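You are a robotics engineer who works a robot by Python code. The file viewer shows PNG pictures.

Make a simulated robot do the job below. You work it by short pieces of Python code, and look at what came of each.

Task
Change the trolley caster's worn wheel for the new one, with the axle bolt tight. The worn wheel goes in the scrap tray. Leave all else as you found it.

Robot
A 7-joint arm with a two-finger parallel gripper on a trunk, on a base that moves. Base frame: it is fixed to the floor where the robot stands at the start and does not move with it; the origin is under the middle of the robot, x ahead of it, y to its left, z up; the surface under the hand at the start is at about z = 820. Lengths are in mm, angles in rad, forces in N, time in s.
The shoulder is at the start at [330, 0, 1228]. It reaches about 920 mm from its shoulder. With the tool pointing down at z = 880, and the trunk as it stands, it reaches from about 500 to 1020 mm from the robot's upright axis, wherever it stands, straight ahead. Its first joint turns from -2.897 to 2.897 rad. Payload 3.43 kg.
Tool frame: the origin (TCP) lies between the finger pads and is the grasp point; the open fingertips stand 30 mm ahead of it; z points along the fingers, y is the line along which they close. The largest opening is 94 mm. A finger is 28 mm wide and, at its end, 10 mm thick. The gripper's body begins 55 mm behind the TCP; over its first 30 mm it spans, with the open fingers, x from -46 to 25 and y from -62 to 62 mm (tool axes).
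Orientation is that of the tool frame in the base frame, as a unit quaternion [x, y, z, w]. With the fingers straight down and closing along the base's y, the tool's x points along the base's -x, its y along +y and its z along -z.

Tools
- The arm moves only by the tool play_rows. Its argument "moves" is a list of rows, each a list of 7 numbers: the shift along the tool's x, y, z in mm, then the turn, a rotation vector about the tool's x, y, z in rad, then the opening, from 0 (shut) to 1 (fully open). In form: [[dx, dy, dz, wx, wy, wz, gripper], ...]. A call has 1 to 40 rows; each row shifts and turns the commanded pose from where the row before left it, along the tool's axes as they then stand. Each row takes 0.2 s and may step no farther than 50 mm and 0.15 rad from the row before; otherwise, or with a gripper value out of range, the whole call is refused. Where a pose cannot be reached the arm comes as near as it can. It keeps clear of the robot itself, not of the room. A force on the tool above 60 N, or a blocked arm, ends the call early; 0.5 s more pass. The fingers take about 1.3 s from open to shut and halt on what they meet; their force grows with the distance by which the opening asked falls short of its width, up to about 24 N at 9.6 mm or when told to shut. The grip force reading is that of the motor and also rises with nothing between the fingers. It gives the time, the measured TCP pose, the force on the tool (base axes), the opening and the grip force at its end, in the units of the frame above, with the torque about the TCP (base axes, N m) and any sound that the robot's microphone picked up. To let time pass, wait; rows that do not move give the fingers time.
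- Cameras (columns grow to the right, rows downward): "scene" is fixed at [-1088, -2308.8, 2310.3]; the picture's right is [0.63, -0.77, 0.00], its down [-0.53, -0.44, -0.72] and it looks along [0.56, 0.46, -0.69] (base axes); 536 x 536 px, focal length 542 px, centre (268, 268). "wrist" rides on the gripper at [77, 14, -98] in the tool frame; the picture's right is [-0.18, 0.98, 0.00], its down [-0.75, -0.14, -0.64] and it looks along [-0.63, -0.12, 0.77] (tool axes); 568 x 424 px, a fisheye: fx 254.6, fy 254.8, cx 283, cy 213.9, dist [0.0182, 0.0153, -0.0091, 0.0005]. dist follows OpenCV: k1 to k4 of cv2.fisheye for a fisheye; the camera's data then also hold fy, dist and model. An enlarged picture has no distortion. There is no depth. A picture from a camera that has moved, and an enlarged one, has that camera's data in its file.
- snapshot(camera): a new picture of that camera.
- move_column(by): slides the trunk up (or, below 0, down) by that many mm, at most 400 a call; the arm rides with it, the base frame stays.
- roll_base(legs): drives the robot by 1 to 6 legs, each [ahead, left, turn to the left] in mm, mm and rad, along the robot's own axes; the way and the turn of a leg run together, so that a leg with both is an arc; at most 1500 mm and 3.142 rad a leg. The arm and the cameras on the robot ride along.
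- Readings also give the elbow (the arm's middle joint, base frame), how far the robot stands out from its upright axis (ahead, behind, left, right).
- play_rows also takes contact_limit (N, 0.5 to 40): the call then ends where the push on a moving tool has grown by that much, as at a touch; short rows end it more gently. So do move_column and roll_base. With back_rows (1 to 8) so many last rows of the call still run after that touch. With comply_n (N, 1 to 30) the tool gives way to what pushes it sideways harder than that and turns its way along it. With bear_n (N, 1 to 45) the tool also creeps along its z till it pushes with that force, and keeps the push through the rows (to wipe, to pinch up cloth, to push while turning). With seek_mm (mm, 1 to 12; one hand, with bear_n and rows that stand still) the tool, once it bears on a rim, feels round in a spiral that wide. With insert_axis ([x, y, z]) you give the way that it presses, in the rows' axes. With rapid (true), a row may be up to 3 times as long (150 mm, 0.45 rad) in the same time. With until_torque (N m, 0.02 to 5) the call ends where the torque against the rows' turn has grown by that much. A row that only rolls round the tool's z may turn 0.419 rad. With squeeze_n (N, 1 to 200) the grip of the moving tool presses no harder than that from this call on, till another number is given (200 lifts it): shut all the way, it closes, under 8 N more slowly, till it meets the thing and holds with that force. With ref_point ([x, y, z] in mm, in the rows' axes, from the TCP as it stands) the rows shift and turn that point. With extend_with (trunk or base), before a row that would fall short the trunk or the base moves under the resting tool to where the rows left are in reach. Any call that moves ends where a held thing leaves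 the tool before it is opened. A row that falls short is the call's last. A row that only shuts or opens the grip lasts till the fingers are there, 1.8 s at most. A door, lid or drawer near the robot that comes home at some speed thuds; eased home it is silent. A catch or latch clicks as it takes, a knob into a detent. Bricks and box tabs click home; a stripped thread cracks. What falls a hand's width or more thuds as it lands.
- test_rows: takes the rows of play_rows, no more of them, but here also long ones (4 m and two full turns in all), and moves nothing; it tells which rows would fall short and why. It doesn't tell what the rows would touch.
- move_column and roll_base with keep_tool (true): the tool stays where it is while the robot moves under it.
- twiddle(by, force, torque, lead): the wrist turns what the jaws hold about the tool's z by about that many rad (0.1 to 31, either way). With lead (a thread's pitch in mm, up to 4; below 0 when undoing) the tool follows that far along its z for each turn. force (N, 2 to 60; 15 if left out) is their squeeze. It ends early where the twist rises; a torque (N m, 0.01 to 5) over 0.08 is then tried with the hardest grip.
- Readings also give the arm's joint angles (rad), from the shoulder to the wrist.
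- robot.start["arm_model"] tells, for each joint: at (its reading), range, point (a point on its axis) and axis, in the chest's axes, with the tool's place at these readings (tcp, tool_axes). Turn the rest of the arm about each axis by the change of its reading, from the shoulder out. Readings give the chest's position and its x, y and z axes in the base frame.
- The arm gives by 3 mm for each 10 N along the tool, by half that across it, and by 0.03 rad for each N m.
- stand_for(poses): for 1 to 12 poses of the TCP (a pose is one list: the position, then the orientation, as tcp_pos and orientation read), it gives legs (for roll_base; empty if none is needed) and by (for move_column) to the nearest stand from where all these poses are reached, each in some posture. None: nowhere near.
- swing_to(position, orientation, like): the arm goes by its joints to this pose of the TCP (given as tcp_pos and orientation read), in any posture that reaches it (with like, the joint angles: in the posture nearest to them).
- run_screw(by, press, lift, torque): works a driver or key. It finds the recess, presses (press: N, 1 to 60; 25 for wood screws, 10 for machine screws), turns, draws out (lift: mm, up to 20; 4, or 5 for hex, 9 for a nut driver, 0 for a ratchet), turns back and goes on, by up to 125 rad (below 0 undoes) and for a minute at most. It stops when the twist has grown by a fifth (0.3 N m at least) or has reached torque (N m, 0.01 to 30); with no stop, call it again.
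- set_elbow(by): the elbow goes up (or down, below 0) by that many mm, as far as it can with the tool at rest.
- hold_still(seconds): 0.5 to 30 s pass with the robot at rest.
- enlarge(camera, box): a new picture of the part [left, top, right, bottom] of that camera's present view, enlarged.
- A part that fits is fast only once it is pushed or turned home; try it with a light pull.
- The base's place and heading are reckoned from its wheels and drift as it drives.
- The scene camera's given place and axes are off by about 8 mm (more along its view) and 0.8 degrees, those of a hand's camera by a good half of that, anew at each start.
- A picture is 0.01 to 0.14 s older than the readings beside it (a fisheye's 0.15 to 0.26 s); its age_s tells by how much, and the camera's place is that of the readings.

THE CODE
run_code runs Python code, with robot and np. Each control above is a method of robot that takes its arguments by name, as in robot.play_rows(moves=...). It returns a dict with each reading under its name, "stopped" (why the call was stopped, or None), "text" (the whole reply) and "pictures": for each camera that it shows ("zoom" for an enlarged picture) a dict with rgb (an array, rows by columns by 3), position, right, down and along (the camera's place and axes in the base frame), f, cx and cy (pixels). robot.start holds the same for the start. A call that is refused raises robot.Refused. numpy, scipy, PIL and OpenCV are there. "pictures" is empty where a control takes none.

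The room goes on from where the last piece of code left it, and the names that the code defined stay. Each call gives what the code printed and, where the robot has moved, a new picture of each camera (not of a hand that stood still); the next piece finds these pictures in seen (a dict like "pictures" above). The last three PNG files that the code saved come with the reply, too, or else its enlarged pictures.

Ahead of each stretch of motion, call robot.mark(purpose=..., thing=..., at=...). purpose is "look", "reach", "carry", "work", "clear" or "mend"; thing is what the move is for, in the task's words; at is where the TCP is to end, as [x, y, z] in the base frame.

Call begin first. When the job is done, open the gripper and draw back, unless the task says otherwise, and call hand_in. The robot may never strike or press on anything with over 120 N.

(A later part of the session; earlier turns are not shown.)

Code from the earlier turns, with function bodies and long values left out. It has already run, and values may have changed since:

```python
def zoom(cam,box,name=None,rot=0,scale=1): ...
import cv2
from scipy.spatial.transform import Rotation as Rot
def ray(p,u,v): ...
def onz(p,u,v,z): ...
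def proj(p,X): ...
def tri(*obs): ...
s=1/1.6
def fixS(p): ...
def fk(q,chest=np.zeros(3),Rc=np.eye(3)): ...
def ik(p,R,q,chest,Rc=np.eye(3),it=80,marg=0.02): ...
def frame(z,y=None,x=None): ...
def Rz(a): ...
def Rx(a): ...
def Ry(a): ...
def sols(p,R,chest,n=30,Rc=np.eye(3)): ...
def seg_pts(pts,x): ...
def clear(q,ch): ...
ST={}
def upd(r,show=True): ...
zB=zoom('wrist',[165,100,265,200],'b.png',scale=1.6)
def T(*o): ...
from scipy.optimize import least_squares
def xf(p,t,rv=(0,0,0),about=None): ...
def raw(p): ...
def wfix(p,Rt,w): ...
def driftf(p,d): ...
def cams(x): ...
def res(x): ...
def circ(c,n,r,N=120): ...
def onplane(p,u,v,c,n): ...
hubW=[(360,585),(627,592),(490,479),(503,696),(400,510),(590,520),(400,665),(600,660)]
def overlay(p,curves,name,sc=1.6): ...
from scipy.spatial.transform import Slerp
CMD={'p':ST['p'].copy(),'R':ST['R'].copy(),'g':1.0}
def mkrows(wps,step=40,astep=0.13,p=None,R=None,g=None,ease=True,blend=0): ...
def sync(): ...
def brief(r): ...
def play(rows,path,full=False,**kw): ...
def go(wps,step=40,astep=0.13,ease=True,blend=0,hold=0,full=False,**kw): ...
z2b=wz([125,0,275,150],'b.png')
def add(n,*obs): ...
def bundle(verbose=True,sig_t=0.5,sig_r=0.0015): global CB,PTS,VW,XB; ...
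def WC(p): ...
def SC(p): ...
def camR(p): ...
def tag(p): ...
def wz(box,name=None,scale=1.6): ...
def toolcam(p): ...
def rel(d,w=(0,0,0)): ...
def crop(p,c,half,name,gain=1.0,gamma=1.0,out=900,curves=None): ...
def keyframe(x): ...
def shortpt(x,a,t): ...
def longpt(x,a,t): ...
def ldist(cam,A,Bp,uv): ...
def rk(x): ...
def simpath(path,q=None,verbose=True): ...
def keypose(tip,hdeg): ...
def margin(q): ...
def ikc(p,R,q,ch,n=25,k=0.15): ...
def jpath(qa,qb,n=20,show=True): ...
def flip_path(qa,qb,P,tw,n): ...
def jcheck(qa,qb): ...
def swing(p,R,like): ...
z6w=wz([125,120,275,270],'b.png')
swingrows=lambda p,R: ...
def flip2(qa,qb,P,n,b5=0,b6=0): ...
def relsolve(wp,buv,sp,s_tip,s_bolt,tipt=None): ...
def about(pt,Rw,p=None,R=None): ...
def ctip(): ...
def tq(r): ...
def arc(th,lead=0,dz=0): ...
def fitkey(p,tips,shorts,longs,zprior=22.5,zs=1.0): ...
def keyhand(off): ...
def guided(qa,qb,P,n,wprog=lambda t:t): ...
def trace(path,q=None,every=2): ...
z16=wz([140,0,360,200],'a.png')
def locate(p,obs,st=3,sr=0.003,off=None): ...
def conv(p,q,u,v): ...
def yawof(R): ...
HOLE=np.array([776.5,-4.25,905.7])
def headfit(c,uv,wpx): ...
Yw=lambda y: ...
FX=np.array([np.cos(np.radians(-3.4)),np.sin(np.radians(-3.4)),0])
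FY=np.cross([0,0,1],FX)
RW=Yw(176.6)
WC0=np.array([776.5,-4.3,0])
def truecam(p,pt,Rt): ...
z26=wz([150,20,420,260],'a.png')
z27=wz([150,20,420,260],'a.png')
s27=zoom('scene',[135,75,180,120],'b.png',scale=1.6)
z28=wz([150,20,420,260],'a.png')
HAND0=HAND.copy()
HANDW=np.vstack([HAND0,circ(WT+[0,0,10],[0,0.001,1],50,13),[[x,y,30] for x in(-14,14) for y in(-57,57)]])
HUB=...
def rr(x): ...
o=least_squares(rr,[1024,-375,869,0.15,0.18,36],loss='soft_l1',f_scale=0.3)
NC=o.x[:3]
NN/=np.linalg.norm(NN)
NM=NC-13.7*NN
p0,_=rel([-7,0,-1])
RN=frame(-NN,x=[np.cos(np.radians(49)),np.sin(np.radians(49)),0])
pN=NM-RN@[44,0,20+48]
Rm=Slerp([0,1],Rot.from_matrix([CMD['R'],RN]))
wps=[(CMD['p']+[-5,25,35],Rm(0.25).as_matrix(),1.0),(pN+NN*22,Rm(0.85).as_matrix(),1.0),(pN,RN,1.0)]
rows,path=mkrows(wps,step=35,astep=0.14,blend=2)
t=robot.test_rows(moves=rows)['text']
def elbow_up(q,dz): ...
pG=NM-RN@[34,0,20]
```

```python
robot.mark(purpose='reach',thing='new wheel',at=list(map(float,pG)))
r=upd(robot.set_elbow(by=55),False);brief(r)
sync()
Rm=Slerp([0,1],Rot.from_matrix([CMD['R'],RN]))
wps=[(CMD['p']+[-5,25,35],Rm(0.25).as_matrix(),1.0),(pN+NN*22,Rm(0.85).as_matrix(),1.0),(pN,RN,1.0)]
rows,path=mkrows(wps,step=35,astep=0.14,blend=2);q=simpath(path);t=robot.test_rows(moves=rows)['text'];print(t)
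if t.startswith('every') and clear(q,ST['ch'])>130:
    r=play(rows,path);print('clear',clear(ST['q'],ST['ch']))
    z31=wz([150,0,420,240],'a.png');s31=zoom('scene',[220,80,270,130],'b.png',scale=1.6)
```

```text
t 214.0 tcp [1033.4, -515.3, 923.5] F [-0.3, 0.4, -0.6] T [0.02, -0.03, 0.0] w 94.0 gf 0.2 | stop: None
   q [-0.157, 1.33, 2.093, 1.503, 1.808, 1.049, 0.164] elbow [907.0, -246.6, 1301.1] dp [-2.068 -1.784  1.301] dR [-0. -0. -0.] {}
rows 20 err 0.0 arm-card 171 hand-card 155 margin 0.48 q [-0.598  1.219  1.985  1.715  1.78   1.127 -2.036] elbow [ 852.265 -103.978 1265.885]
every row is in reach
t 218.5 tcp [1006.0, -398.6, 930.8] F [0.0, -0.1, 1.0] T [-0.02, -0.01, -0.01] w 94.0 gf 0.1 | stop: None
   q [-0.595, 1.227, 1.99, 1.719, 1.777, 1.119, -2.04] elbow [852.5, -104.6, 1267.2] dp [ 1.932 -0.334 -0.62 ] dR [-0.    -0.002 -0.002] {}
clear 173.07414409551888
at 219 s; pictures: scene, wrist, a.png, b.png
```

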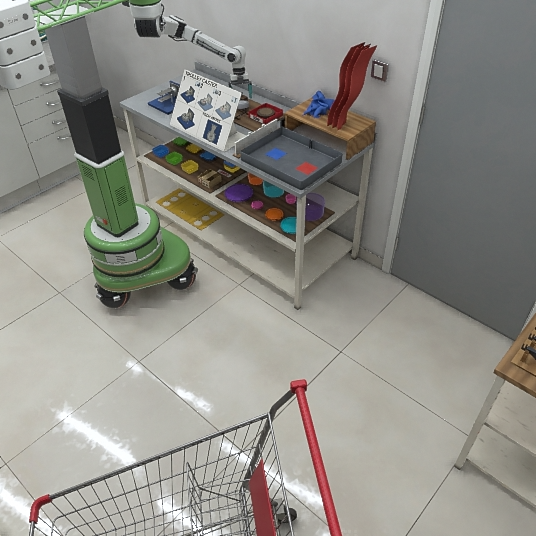

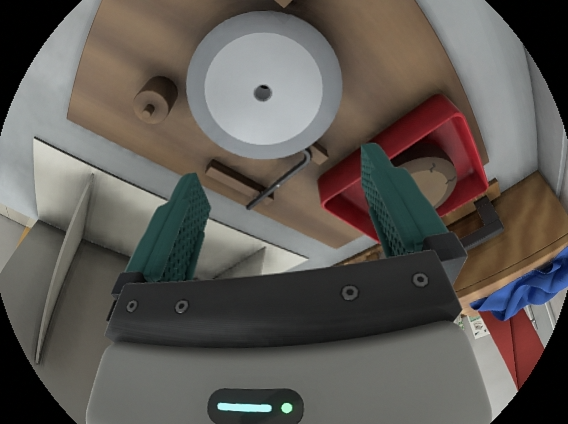

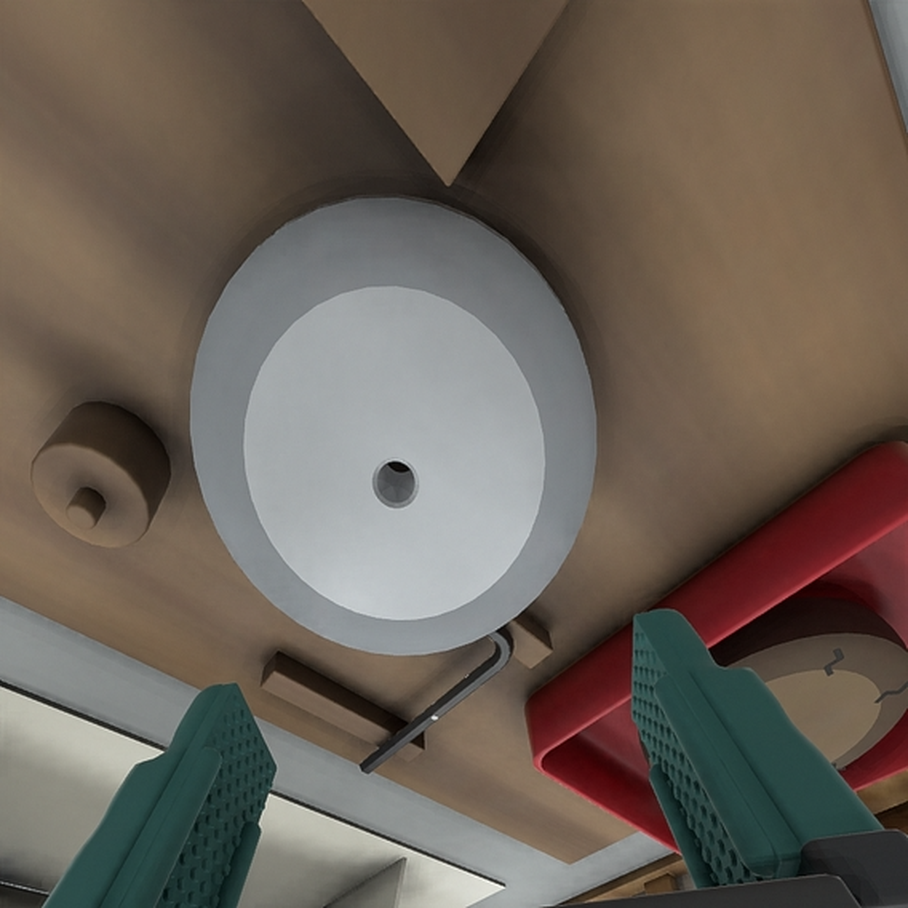

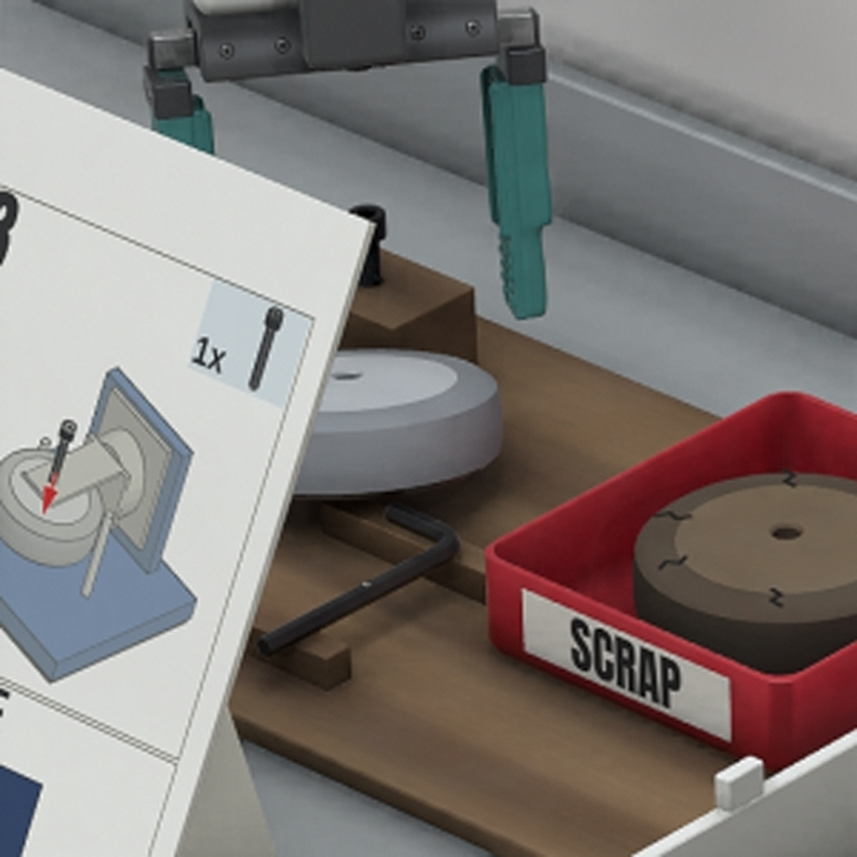

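```python
from scipy.ndimage import map_coordinates,gaussian_filter
def ringfit(p,c0,n0,r=35.85,win=2.0,fixn=False,mask=None,hole=None,it=3):
    tc=toolcam(p);g=gaussian_filter(p['rgb'].astype(float).mean(2),0.8);c=np.array(c0,float);n=np.array(n0,float)
    for k in range(it):
        U=[];ds=np.linspace(-win,win,41)
        rings=np.array([circ(c,n,r+d,73)[:-1] for d in ds])
        for j in range(72):
            uv=np.array([proj(tc,X) for X in rings[:,j]])
            if mask is not None and mask(rings[20,j]-c):continue
            v=map_coordinates(g,[uv[:,1]-0.5,uv[:,0]-0.5],order=1);d=-np.gradient(v);i=np.argmax(d)
            if 1<i<39 and d[i]>0.3:U.append(uv[i])
        def f(x):
            cc=x[:3];nn=np.array([x[3],x[4],1.]);nn/=np.linalg.norm(nn)
            e=[np.linalg.norm(onplane(tc,u,v,cc,nn)-cc)-r for u,v in U]
            if fixn:e+=[(x[3]-n0[0]/n0[2])*300,(x[4]-n0[1]/n0[2])*300]
            return e
        o=least_squares(f,[*c,n[0]/n[2],n[1]/n[2]],loss='soft_l1',f_scale=0.1);c=o.x[:3];n=np.array([o.x[3],o.x[4],1.]);n/=np.linalg.norm(n);win=max(win*0.6,0.8)
    print('ring centre',c,'normal',n,'pts',len(U),'rms',np.std(o.fun).round(3))
    if hole is not None:print('  hole at',onplane(tc,hole[0]*s,hole[1]*s,c-2.9*n,n)-c)
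    return c,n
cW,nW=ringfit(z28,[33,0,6.5],[0,0.001,1],hole=(404,553))
cN,nN=ringfit(z31,[43,0,54.3],[0,0.001,1],hole=(395,482),win=3)
pt,Rt=locate(z31,[('new',395,482),('blk1',450,186),('peg',82,515),('r1d',275,672),('r1c',261,688),('r2a',532,669),('r2b',551,651)])
print('map says',Rt.T@(NC-pt),Rt.T@-NN)
```

```text
ring centre [33.142  0.53   4.221] normal [0.016 0.001 1.   ] pts 70 rms 0.142
  hole at [ 0.518  0.135 -2.909]
ring centre [45.799 -1.527 57.131] normal [ 0.014 -0.011  1.   ] pts 72 rms 0.092
  hole at [ 0.474 -0.128 -2.908]
pose error [-1.44  -2.722  2.965] [-2.035 -1.358  0.346] res [ 0.4  1.4 -1.1 -0.3 -0.1 -1.2  0.9 -1.   0.2 -0.2 -0.6  0.9  1.2  0.7]
map says [45.959 -1.128 57.108] [-0.001 -0.004  1.   ]
at 219 s; pictures: none, as the robot has not moved
```

```python
pa_,Ra_=rel([3,-1.9,42],(0.007,0,0));pb_,_=rel([5.8,-1.9,52.1])
r=go([(pa_,Ra_,1.0,16),(pb_,Ra_,1.0,6)],blend=0.5,hold=1)
z32=wz([150,20,420,260],'a.png')
cN,nN=ringfit(z32,[39.5,0.5,5],[0.015,0.001,1],win=3)
```

```text
t 220.1 tcp [1000.1, -401.8, 878.9] F [0.7, -0.2, -0.2] T [-0.02, 0.0, -0.01] w 94.0 gf 0.0 | stop: None
   q [-0.552, 1.145, 2.035, 1.595, 1.813, 1.061, -1.995] elbow [850.8, -124.9, 1235.4] dp [ 1.763  0.12  -0.506] dR [ 0.001 -0.001 -0.001] {}
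ring centre [39.202  0.32   3.538] normal [0.018 0.003 1.   ] pts 72 rms 0.062
at 220 s; pictures: scene, wrist, a.png
```

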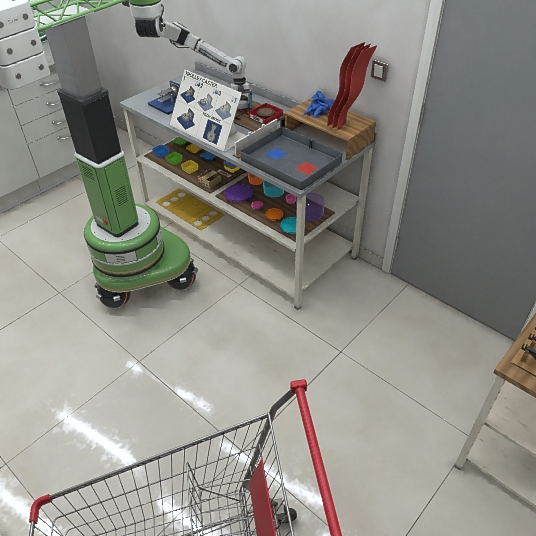

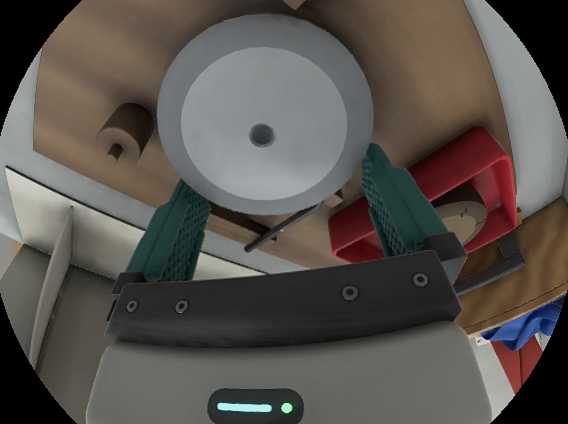

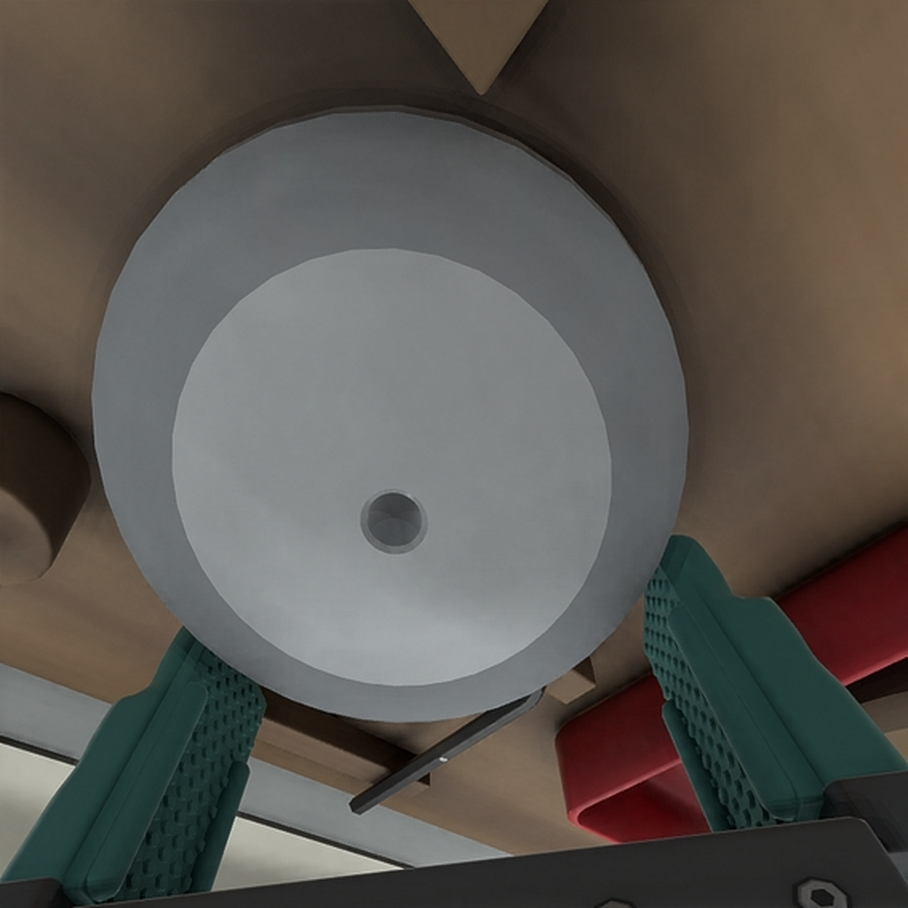

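```python
p,R=rel([7.0,-0.1,-0.8])
r=go([(p,R,1.0,2.5)],ease=False,contact_limit=3)
r=go([(CMD['p'],None,0.0)],ease=False,hold=3)
z33=wz([150,20,420,260],'a.png')
cN,nN=ringfit(z33,[33,0.5,4.3],[0.015,0.001,1],win=3)
```

```text
t 221.0 tcp [1004.1, -395.8, 877.0] F [0.3, 0.4, -0.2] T [-0.04, 0.01, 0.03] w 94.0 gf 0.0 | stop: None
   q [-0.557, 1.147, 2.033, 1.581, 1.803, 1.059, -1.974] elbow [852.2, -122.9, 1236.9] dp [ 1.247  0.779 -1.551] dR [ 0.001 -0.001 -0.001] {}
t 222.6 tcp [1004.2, -396.1, 877.3] F [-0.5, 0.3, 0.8] T [-0.01, -0.01, -0.01] w 91.8 gf 23.9 | stop: None
   q [-0.555, 1.147, 2.032, 1.58, 1.799, 1.061, -1.972] elbow [847.4, -123.5, 1239.5] dp [ 1.347  0.479 -1.251] dR [0.    0.001 0.002] {'mean force': [0.03, 0.16, 0.35]}
ring centre [31.684  0.339  3.839] normal [ 0.017 -0.002  1.   ] pts 72 rms 0.06
at 223 s; pictures: scene, wrist, a.png
```

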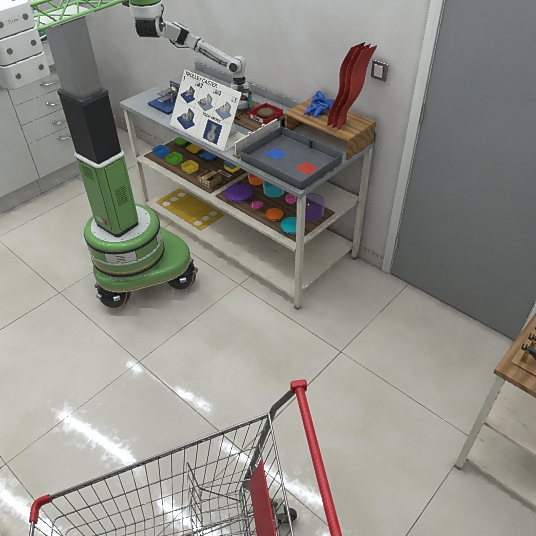

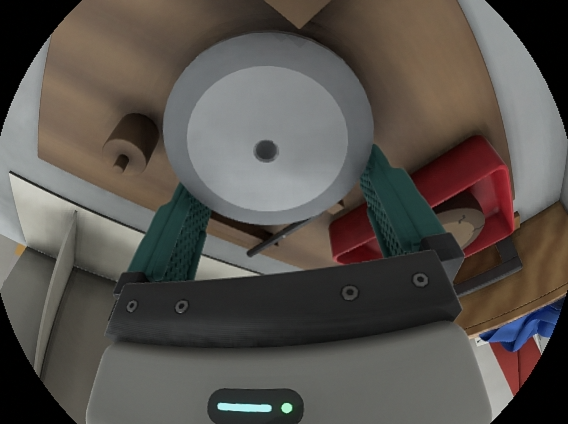

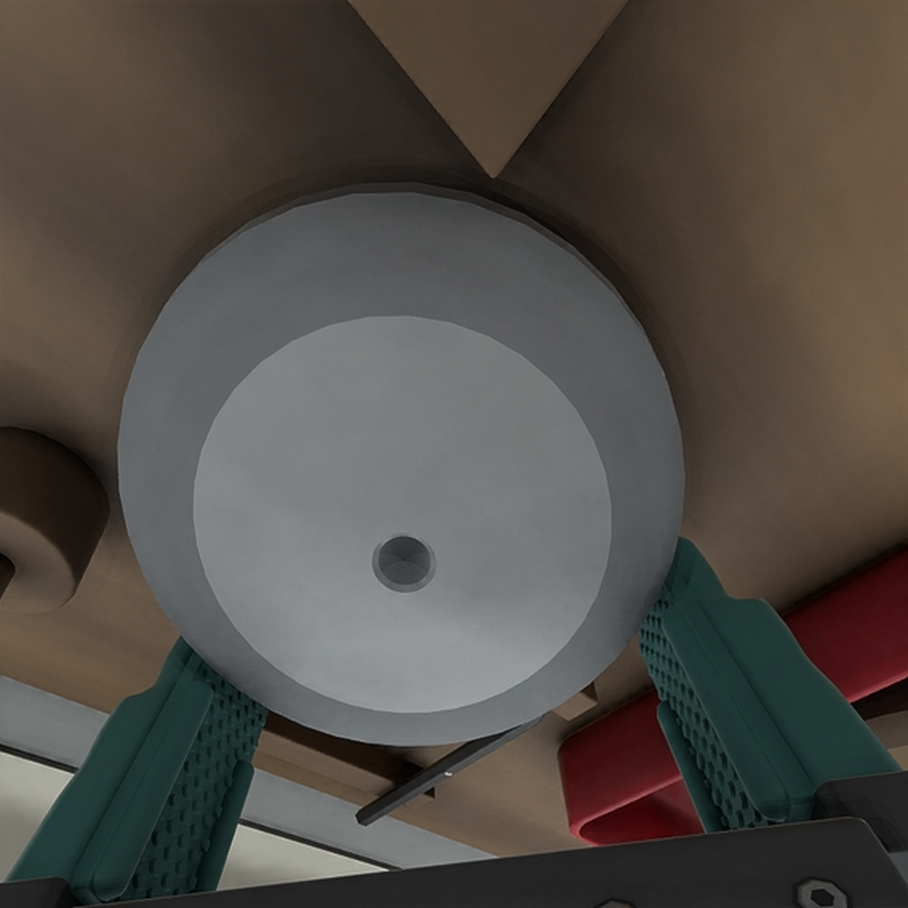

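```python
HAND=HANDW
robot.mark(purpose='carry',thing='new wheel',at=[744.8,-2.4,905])
p0=CMD['p'].copy()
r=go([(p0+[-1.5,-1,10],None,0,5),(p0+[-4,-2,45],None,0,14)],hold=2)
z34=wz([150,20,420,260],'a.png')
cN,nN=ringfit(z34,[32,0.4,4],[0.015,0.001,1],win=3)
sync()
pP=WC0-FX*(31.7+88)+[0,0,925]
Rm=Slerp([0,1],Rot.from_matrix([CMD['R'],RW]))
wps=[(CMD['p']+[0,30,70],Rm(0.3).as_matrix(),0,30),([1000,-200,1010],Rm(0.65).as_matrix(),0),([930,-10,1015],Rm(0.9).as_matrix(),0),([740,5,1010],RW,0),(pP+[0,0,65],RW,0),(pP,RW,0,22)]
rows,path=mkrows(wps,step=38,astep=0.1,blend=1.0);trace(path);t=robot.test_rows(moves=rows)['text'];print(t)
```

```text
t 224.5 tcp [999.7, -397.0, 923.6] F [0.0, -0.1, -2.2] T [-0.03, 0.05, -0.03] w 91.8 gf 23.4 | stop: None
   q [-0.593, 1.216, 2.004, 1.71, 1.78, 1.114, -2.039] elbow [851.0, -108.1, 1263.6] dp [0.847 1.579 0.049] dR [ 0.     0.001 -0.001] {'mean force': [-0.42, -0.14, -1.89]}
ring centre [31.676  0.346  3.825] normal [ 0.018 -0.001  1.   ] pts 72 rms 0.063
[1000. -392.  936.] [-0.16 -0.16 -0.97] [-0.61  1.24  2.    1.74  1.77  1.13 -2.01] 176 150 888
[1000. -368.  981.] [-0.14 -0.11 -0.98] [-0.66  1.35  1.99  1.86  1.75  1.18 -1.87] 210 144 937
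[1000. -309.  999.] [-0.11 -0.08 -0.99] [-0.77  1.42  2.02  1.93  1.74  1.18 -1.66] 222 140 958
[1000. -236. 1006.] [-0.09 -0.05 -0.99] [-0.91  1.48  2.05  1.96  1.75  1.16 -1.42] 227 138 968
[ 987. -165. 1011.] [-0.07 -0.04 -1.  ] [-1.05  1.53  2.09  1.99  1.76  1.12 -1.2 ] 231 152 975
[ 962.  -97. 1013.] [-0.05 -0.02 -1.  ] [-1.19  1.57  2.13  2.02  1.78  1.08 -1.  ] 235 127 979
[ 934.  -31. 1014.] [-0.03 -0.01 -1.  ] [-1.32  1.61  2.17  2.02  1.78  1.03 -0.79] 251 132 982
[ 876.   -6. 1014.] [-0.02 -0.01 -1.  ] [-1.47  1.65  2.23  2.13  1.87  0.98 -0.73] 242 128 982
[ 803.    0. 1012.] [-0.01 -0.   -1.  ] [-1.64  1.68  2.33  2.29  2.03  0.95 -0.72] 233 133 981
[ 730.    4. 1006.] [ 0. -0. -1.] [-1.82  1.71  2.43  2.39  2.19  0.91 -0.67] 245 135 976
[668.   3. 987.] [ 0. -0. -1.] [-2.02  1.63  2.5   2.42  2.32  0.96 -0.56] 261 140 957
[657.   3. 948.] [ 0. -0. -1.] [-2.07  1.52  2.54  2.35  2.4   0.98 -0.5 ] 253 136 918
[657.   3. 925.] [ 0. -0. -1.] [-2.1   1.44  2.54  2.29  2.42  1.02 -0.45] 245 132 895
every row is in reach
at 225 s; pictures: scene, wrist, a.png
```

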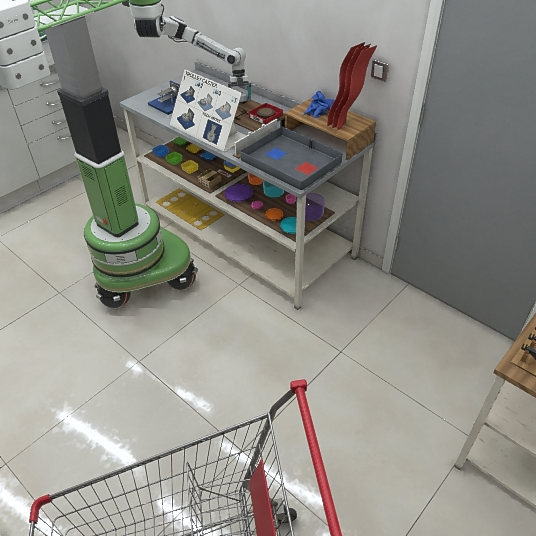

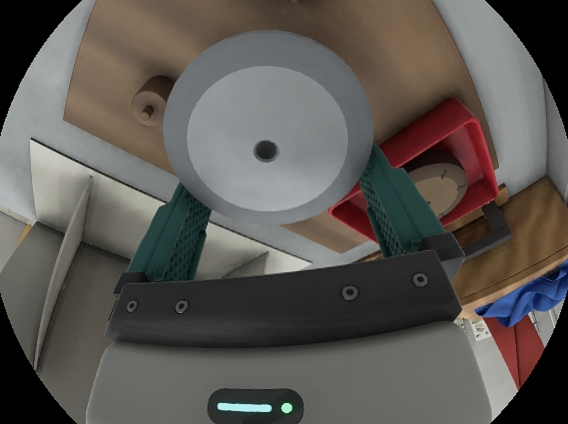

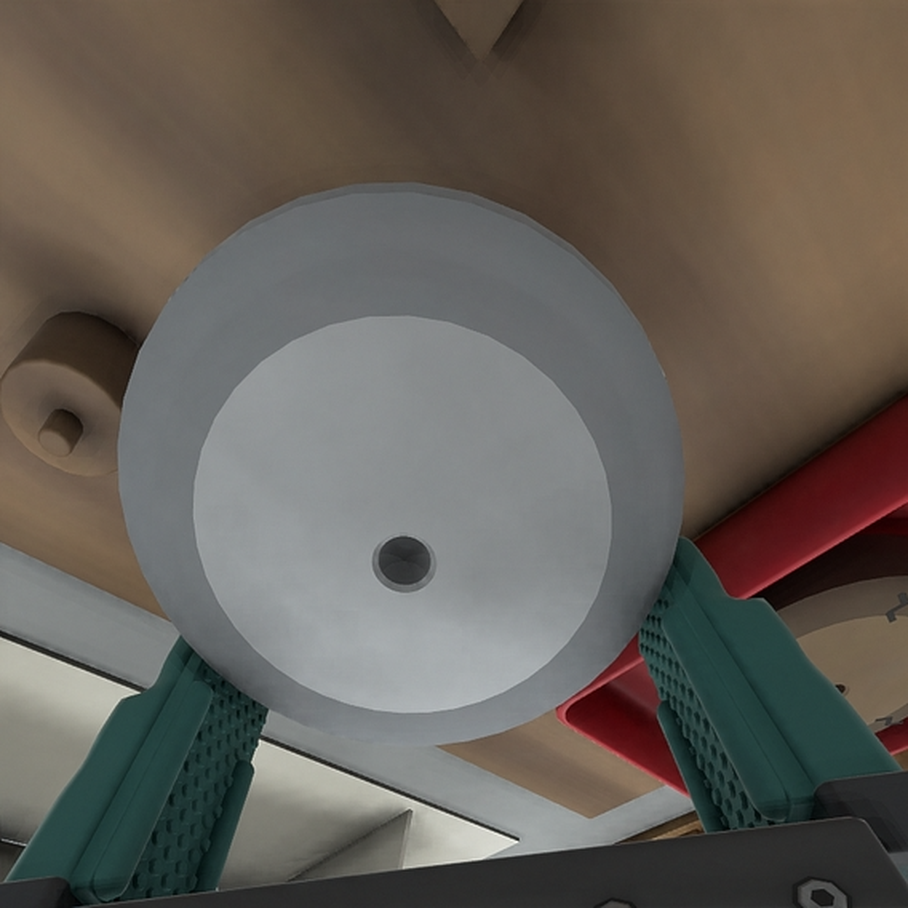

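```python
r=play(rows,path)
z35=wz([140,0,420,240],'a.png');s35=zoom('scene',[130,75,175,120],'b.png',scale=1.6)
cN,nN=ringfit(z35,[32,0.4,4],[0.015,0.001,1],win=3)
```

```text
t 229.9 tcp [657.7, 3.9, 923.5] F [0.9, 0.2, -2.1] T [0.03, 0.1, 0.02] w 91.8 gf 23.4 | stop: None
   q [-2.201, 1.346, 2.466, 2.293, 2.402, 1.133, -0.339] elbow [357.6, 28.1, 1292.6] dp [ 0.689  1.101 -1.5  ] dR [-0.002  0.     0.003] {}
ring centre [31.753  0.338  3.903] normal [ 0.016 -0.     1.   ] pts 72 rms 0.075
at 230 s; pictures: scene, wrist, a.png, b.png
```

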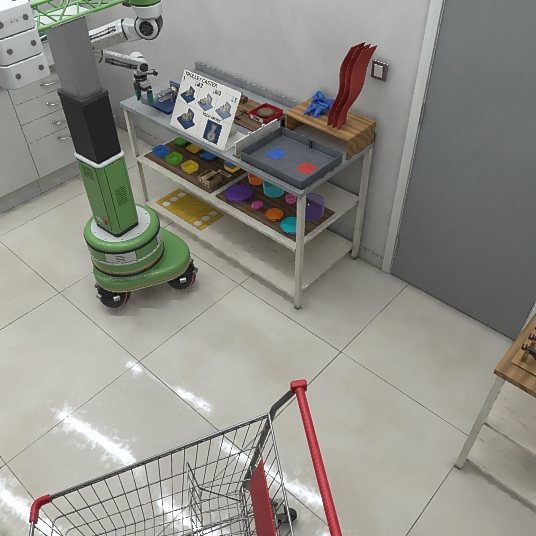

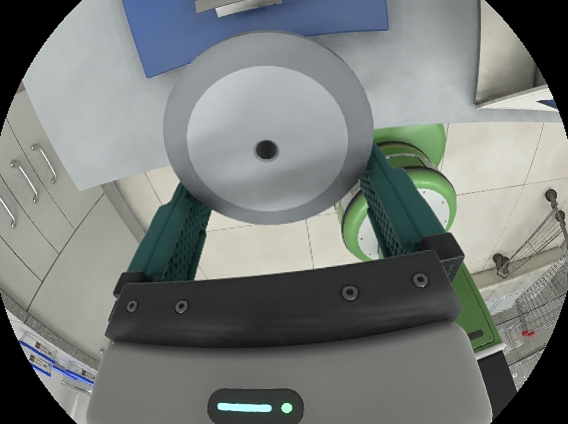

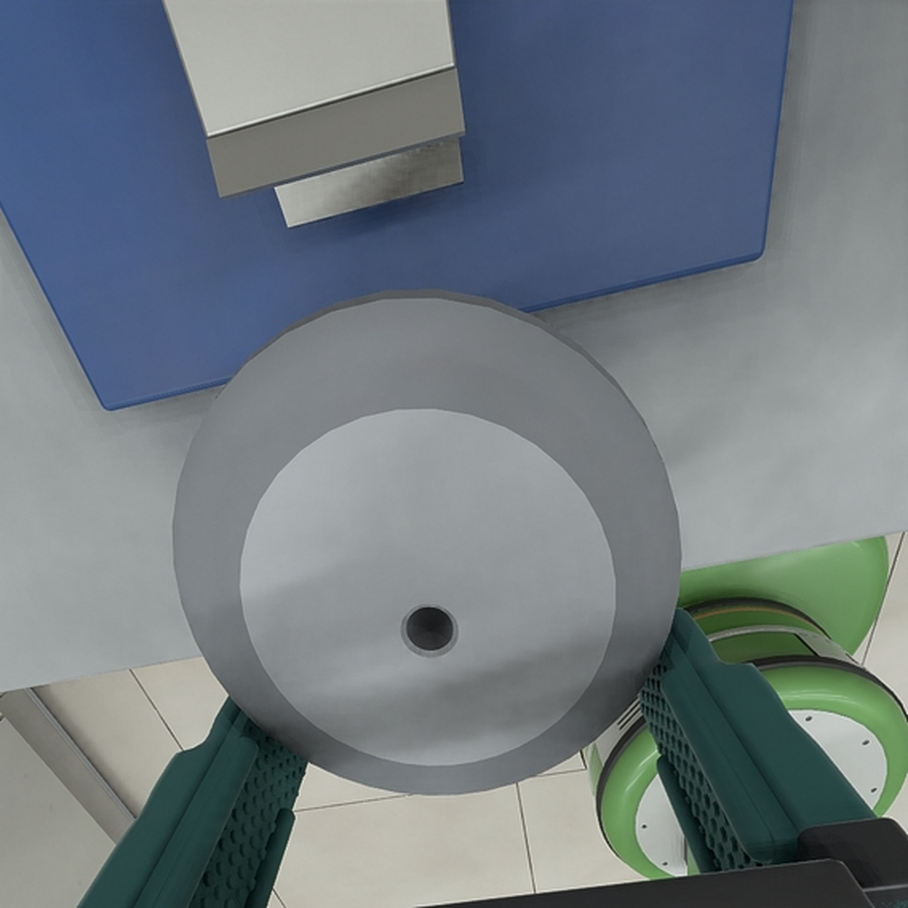

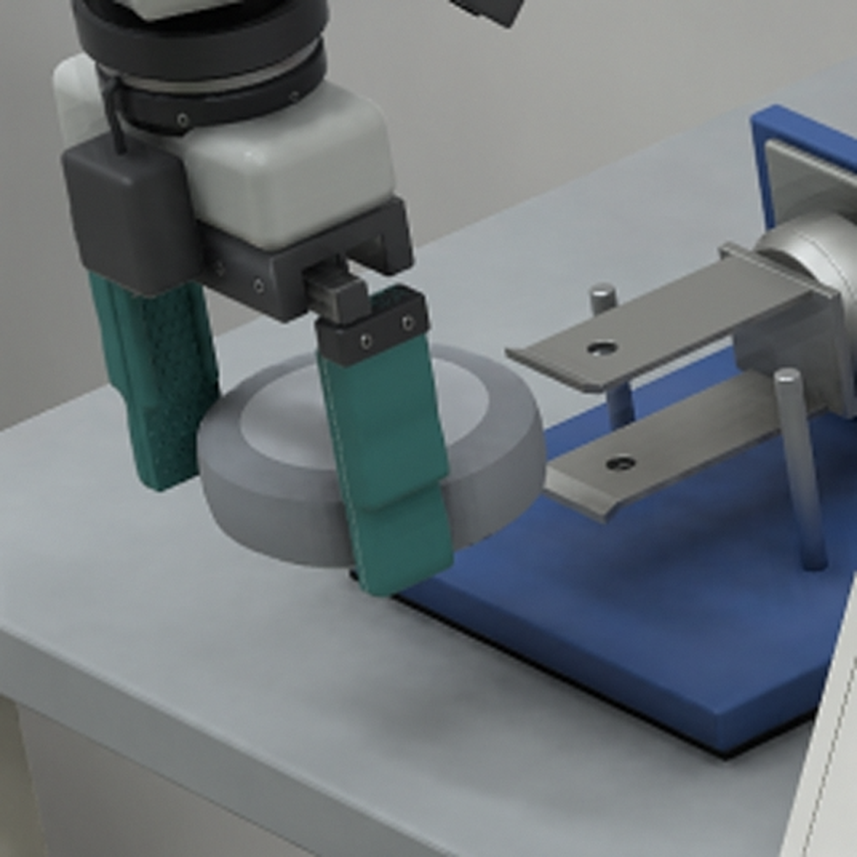

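```python
p27,R27=locate(z27,[('fhole',340,341),('forkL',257,487),('forkR',491,440),('lipL',267,531),('lipR',497,488),('baseFR',776,419),('baseFL',109,545)])
p26,R26=locate(z26,[('fhole',407,575),('forkL',332,668),('forkR',522,638),('lipL',339,702),('lipR',526,672),('pinL',83,397),('pinR',662,270),('baseFR',761,548),('forkBL',103,40)])
p35,R35=locate(z35,[('forkL',207,137),('forkR',455,66),('lipL',219,197),('lipR',465,131),('baseFR',763,259),('baseFL',106,410)])
for p,R,c in ((p26,R26,cW),(p27,R27,cW),(p35,R35,cN)):
    w=p+R@c-HOLE;print(p,'ring along/side/z',w@FX,w@FY,w[2]+HOLE[2],'z axis',R[:,2],yawof(R))
```

```text
pose error [ 0.724 -0.829 -1.962] [-0.502 -0.54  -1.38 ] res [ 0.3  0.5 -0.6 -0.5 -0.8 -0.4  1.   0.   0.3  0.5  0.3  0.2 -0.4 -0.6]
pose error [ 0.665 -2.576 -1.402] [ 0.111 -0.758  0.14 ] res [ 0.1 -0.  -0.2 -0.4 -0.2 -0.7  0.9 -0.8  0.8  0.4  0.6  0.3 -0.   1.  -0.3  0.4 -1.  -0.3]
pose error [ 0.35  -1.904  2.175] [-0.526 -3.91   3.173] res [-0.8  0.6 -0.2 -0.7  1.4  0.7 -0.   0.6  0.4 -1.5 -0.9 -0.5]
[745.623  -1.729 904.241] ring along/side/z 2.15830939873541 0.18975532983134616 899.9275032571481 z axis [-0.003 -0.002 -1.   ] 176.67346856429901
[710.604  -0.818 903.6  ] ring along/side/z -32.84893995066788 -1.0126909356926042 899.3214686354952 z axis [-0.002 -0.001 -1.   ] 176.6086646217339
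[658.421   3.531 925.832] ring along/side/z -86.56899880590647 0.5335551610753089 922.0099717273852 z axis [ 0.002 -0.004 -1.   ] 176.82005560115732
at 230 s; pictures: none, as the robot has not moved
```

```python
def match(pa,pb,uv,half=22):
    A=cv2.resize(pa['rgb'],None,fx=1.6,fy=1.6,interpolation=cv2.INTER_CUBIC);Bm=cv2.resize(pb['rgb'],None,fx=1.6,fy=1.6,interpolation=cv2.INTER_CUBIC)
    g=lambda I:(I[...,1].astype(np.float32)-I[...,0])
    u,v=uv;t=g(A)[v-half:v+half,u-half:u+half];m=cv2.matchTemplate(g(Bm),t,cv2.TM_CCOEFF_NORMED);_,sc,_,l=cv2.minMaxLoc(m);return np.array(l)+half,sc
uv,sc=match(s27,s35,(470,510),45);print(uv,sc)
t=[0,58,5]
o,d=ray(SC(s27),470*s,510*s);X27=p27+R27@t;X=o+d*((X27-o)@d)
loc=R27.T@(X-p27)
def f(z):return proj(SC(s35),np.r_[p35[:2],z[0]]+R35@loc)*1.6-uv
o=least_squares(f,[925]);print('z by scene',o.x,o.fun,'vs',p35[2])
```

```text
[413 509] 0.9914650917053223
z by scene [923.154] [-2.249  0.38 ] vs 925.8315240149502
at 230 s; pictures: none, as the robot has not moved
```

```python
robot.mark(purpose='work',thing='new wheel',at=[744.8,-2.4,905])
p0=CMD['p']-FY*0.5
r=go([(p0+FX*5+[0,0,-19],None,0,6),(p0+FX*58+[0,0,-19],None,0,5)],blend=0.6,hold=3,contact_limit=7)
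z36=wz([150,20,420,260],'a.png');s36=zoom('scene',[135,75,180,120],'b.png',scale=1.6)
```

```text
t 233.9 tcp [715.2, -2.2, 905.9] F [0.1, -0.2, 0.3] T [-0.01, -0.04, 0.0] w 91.9 gf 23.6 | stop: None
   q [-2.066, 1.234, 2.402, 2.192, 2.384, 1.182, -0.384] elbow [407.7, 40.6, 1258.0] dp [ 0.321 -1.06  -0.1  ] dR [-0.004 -0.002 -0.001] {'mean force': [-0.59, -0.46, 0.38]}
at 234 s; pictures: scene, wrist, a.png, b.png
```

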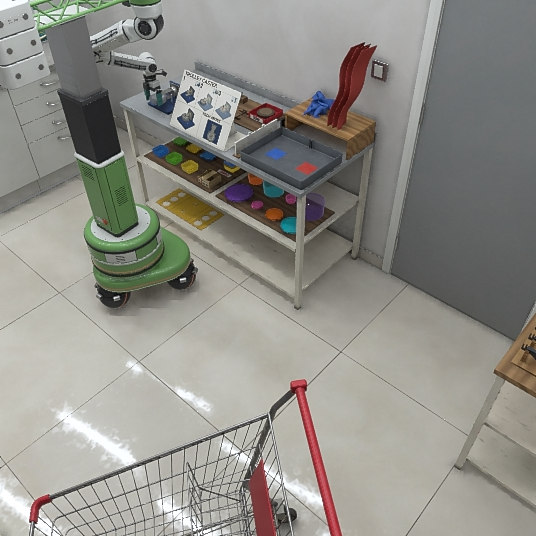

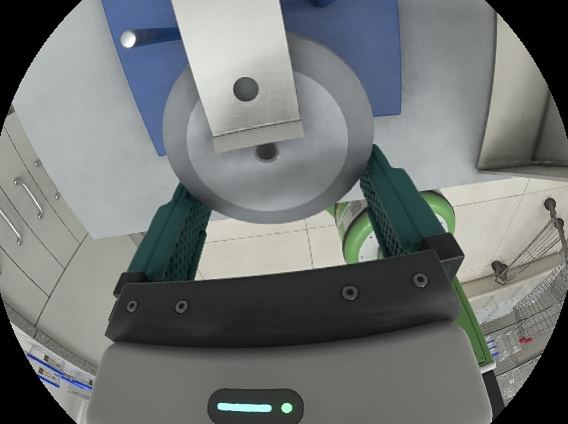

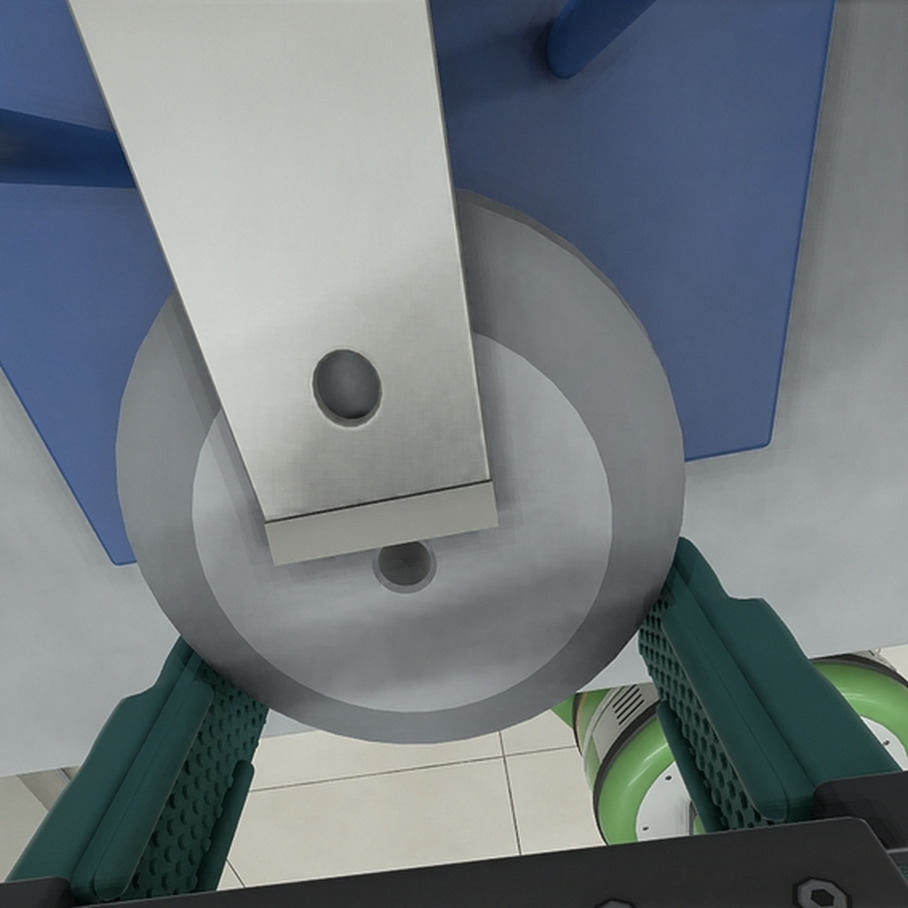

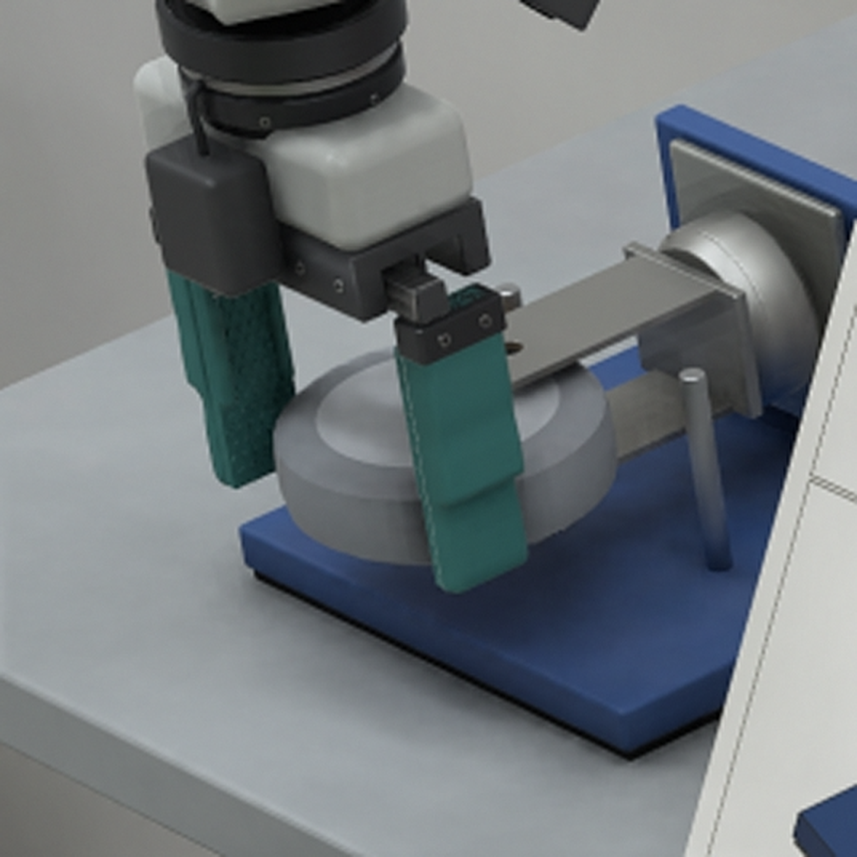

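```python
p36,R36=locate(z36,[('fhole',347,388),('forkL',266,522),('forkR',491,480),('lipL',276,565),('lipR',498,525),('baseFR',770,445),('baseFL',116,566)])
c=truecam(z36,p36,R36);h=onz(c,404.5*s,564*s,902.0)-HOLE;w=p36+R36@cN-HOLE
print('bore',h@FX,h@FY,'ring',w@FX,w@FY)
c=truecam(z27,p27,R27);h2=onz(c,404*s,553*s,902.0)-HOLE;print('worn bore',h2@FX,h2@FY)
d=-(h@FX)*FX-(h@FY)*FY;print(d)
r=go([(CMD['p']+d-FX*0.3,None,0,4)],hold=3,contact_limit=7)
z37=wz([150,20,420,260],'a.png');z37b=wz([245,130,290,175],'b.png')
```

```text
pose error [-0.085 -0.789 -0.888] [-0.717 -1.725 -0.728] res [ 0.3  0.5 -0.6  0.2 -0.3 -0.6  0.6  0.1  0.2  0.5  0.1 -0.3 -0.2 -1.1]
bore -28.667330959129835 -1.4320862478908598 ring -28.615511544341878 -1.4677890390177752
worn bore -32.42804860501902 -1.1127186569556562
[28.702 -0.271  0.   ]
t 236.5 tcp [742.5, -1.5, 905.2] F [-0.6, -0.1, 1.2] T [-0.04, 0.02, -0.01] w 91.8 gf 23.3 | stop: None
   q [-1.995, 1.211, 2.353, 2.157, 2.349, 1.204, -0.403] elbow [435.3, 47.4, 1252.0] dp [-0.781 -0.107 -0.8  ] dR [-0.004  0.    -0.001] {'mean force': [-0.4, -0.23, 1.25]}
at 237 s; pictures: scene, wrist, a.png, b.png
```

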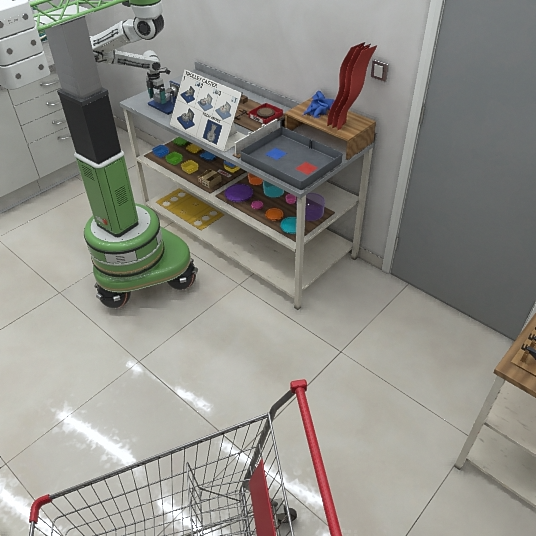

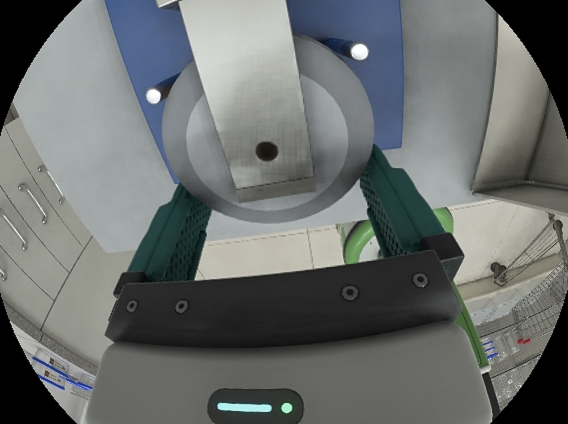

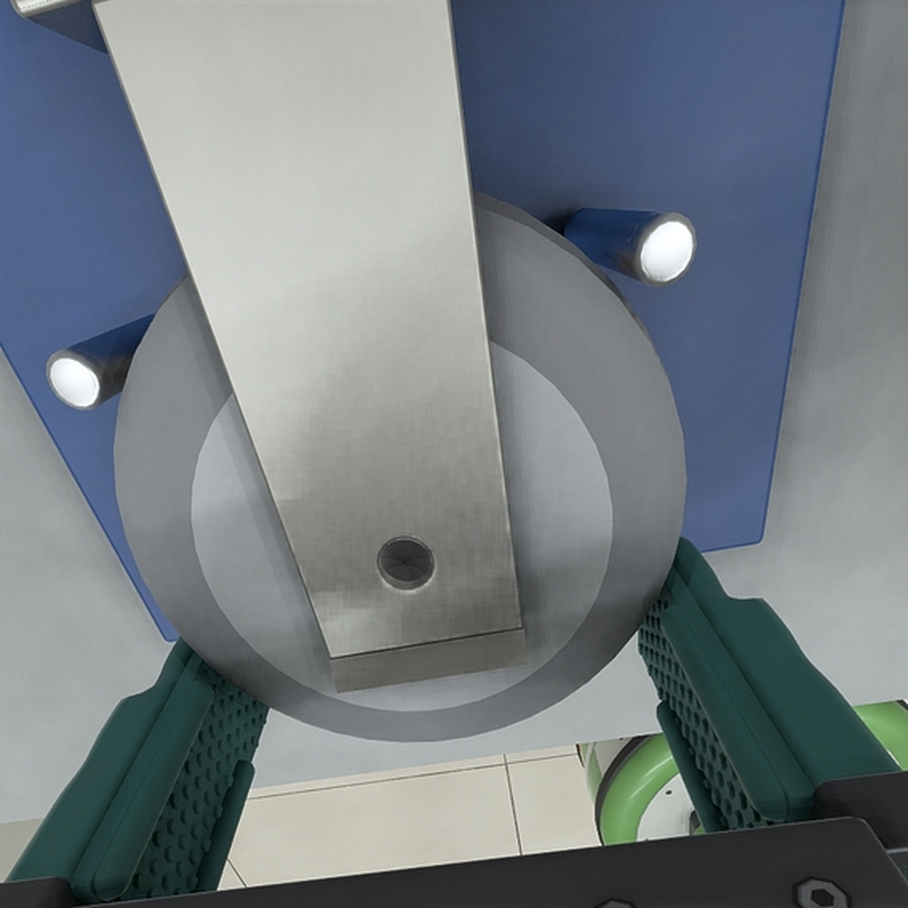

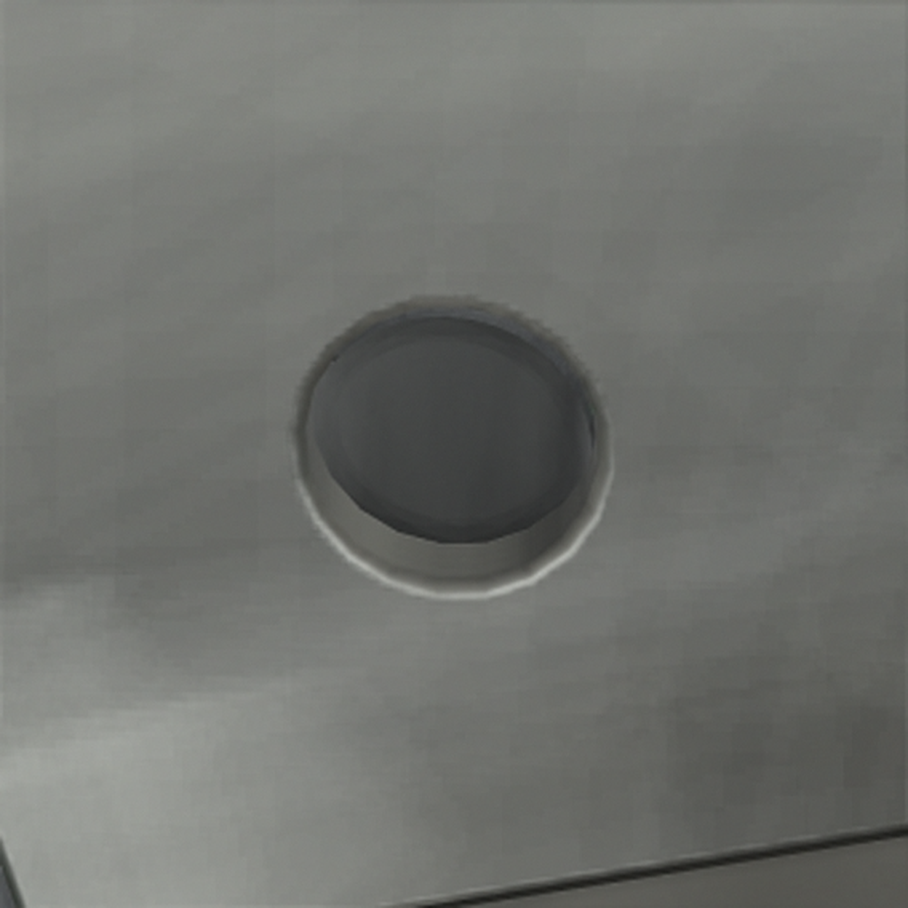

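```python
p37,R37=locate(z37,[('fhole',405.5,563),('forkL',330,658),('forkR',521,628),('lipL',337,692),('lipR',526,663),('pinL',74,380),('pinR',667,250),('baseFR',763,543),('forkBL',95,5)])
c=truecam(z37,p37,R37);h=onz(c,404.5*s,563*s,902.0)-onz(c,405.5*s,563*s,905.7);print('bore',h@FX,h@FY)
r=go([(CMD['p']-(h@FX)*FX-(h@FY)*FY,None,0,1)],ease=False,hold=2,contact_limit=5)
z38=wz([150,20,420,260],'a.png');z38b=wz([245,130,290,175],'b.png')
```

```text
pose error [ 2.043 -0.631 -1.303] [ 0.493 -0.833  1.065] res [ 0.1 -0.  -0.6 -0.1  0.5 -0.6  0.6 -0.2  0.9  0.4  1.4 -0.1 -0.5  0.9 -0.5 -0.1 -1.3 -0.4]
bore -1.6779781227843906 0.7042752606510023
t 237.7 tcp [744.5, -3.0, 905.3] F [-0.2, -0.7, -1.5] T [0.02, 0.02, -0.05] w 91.8 gf 22.7 | stop: stopped in row 3: the force on the tool changed by as much as was asked; the commanded pose now lies on the row's line, as far along as the tool got
   q [-1.99, 1.21, 2.349, 2.157, 2.347, 1.208, -0.407] elbow [438.6, 51.2, 1253.6] dp [-0.415 -0.805 -0.7  ] dR [-0.002  0.     0.003] {}
at 238 s; pictures: scene, wrist, a.png, b.png
```

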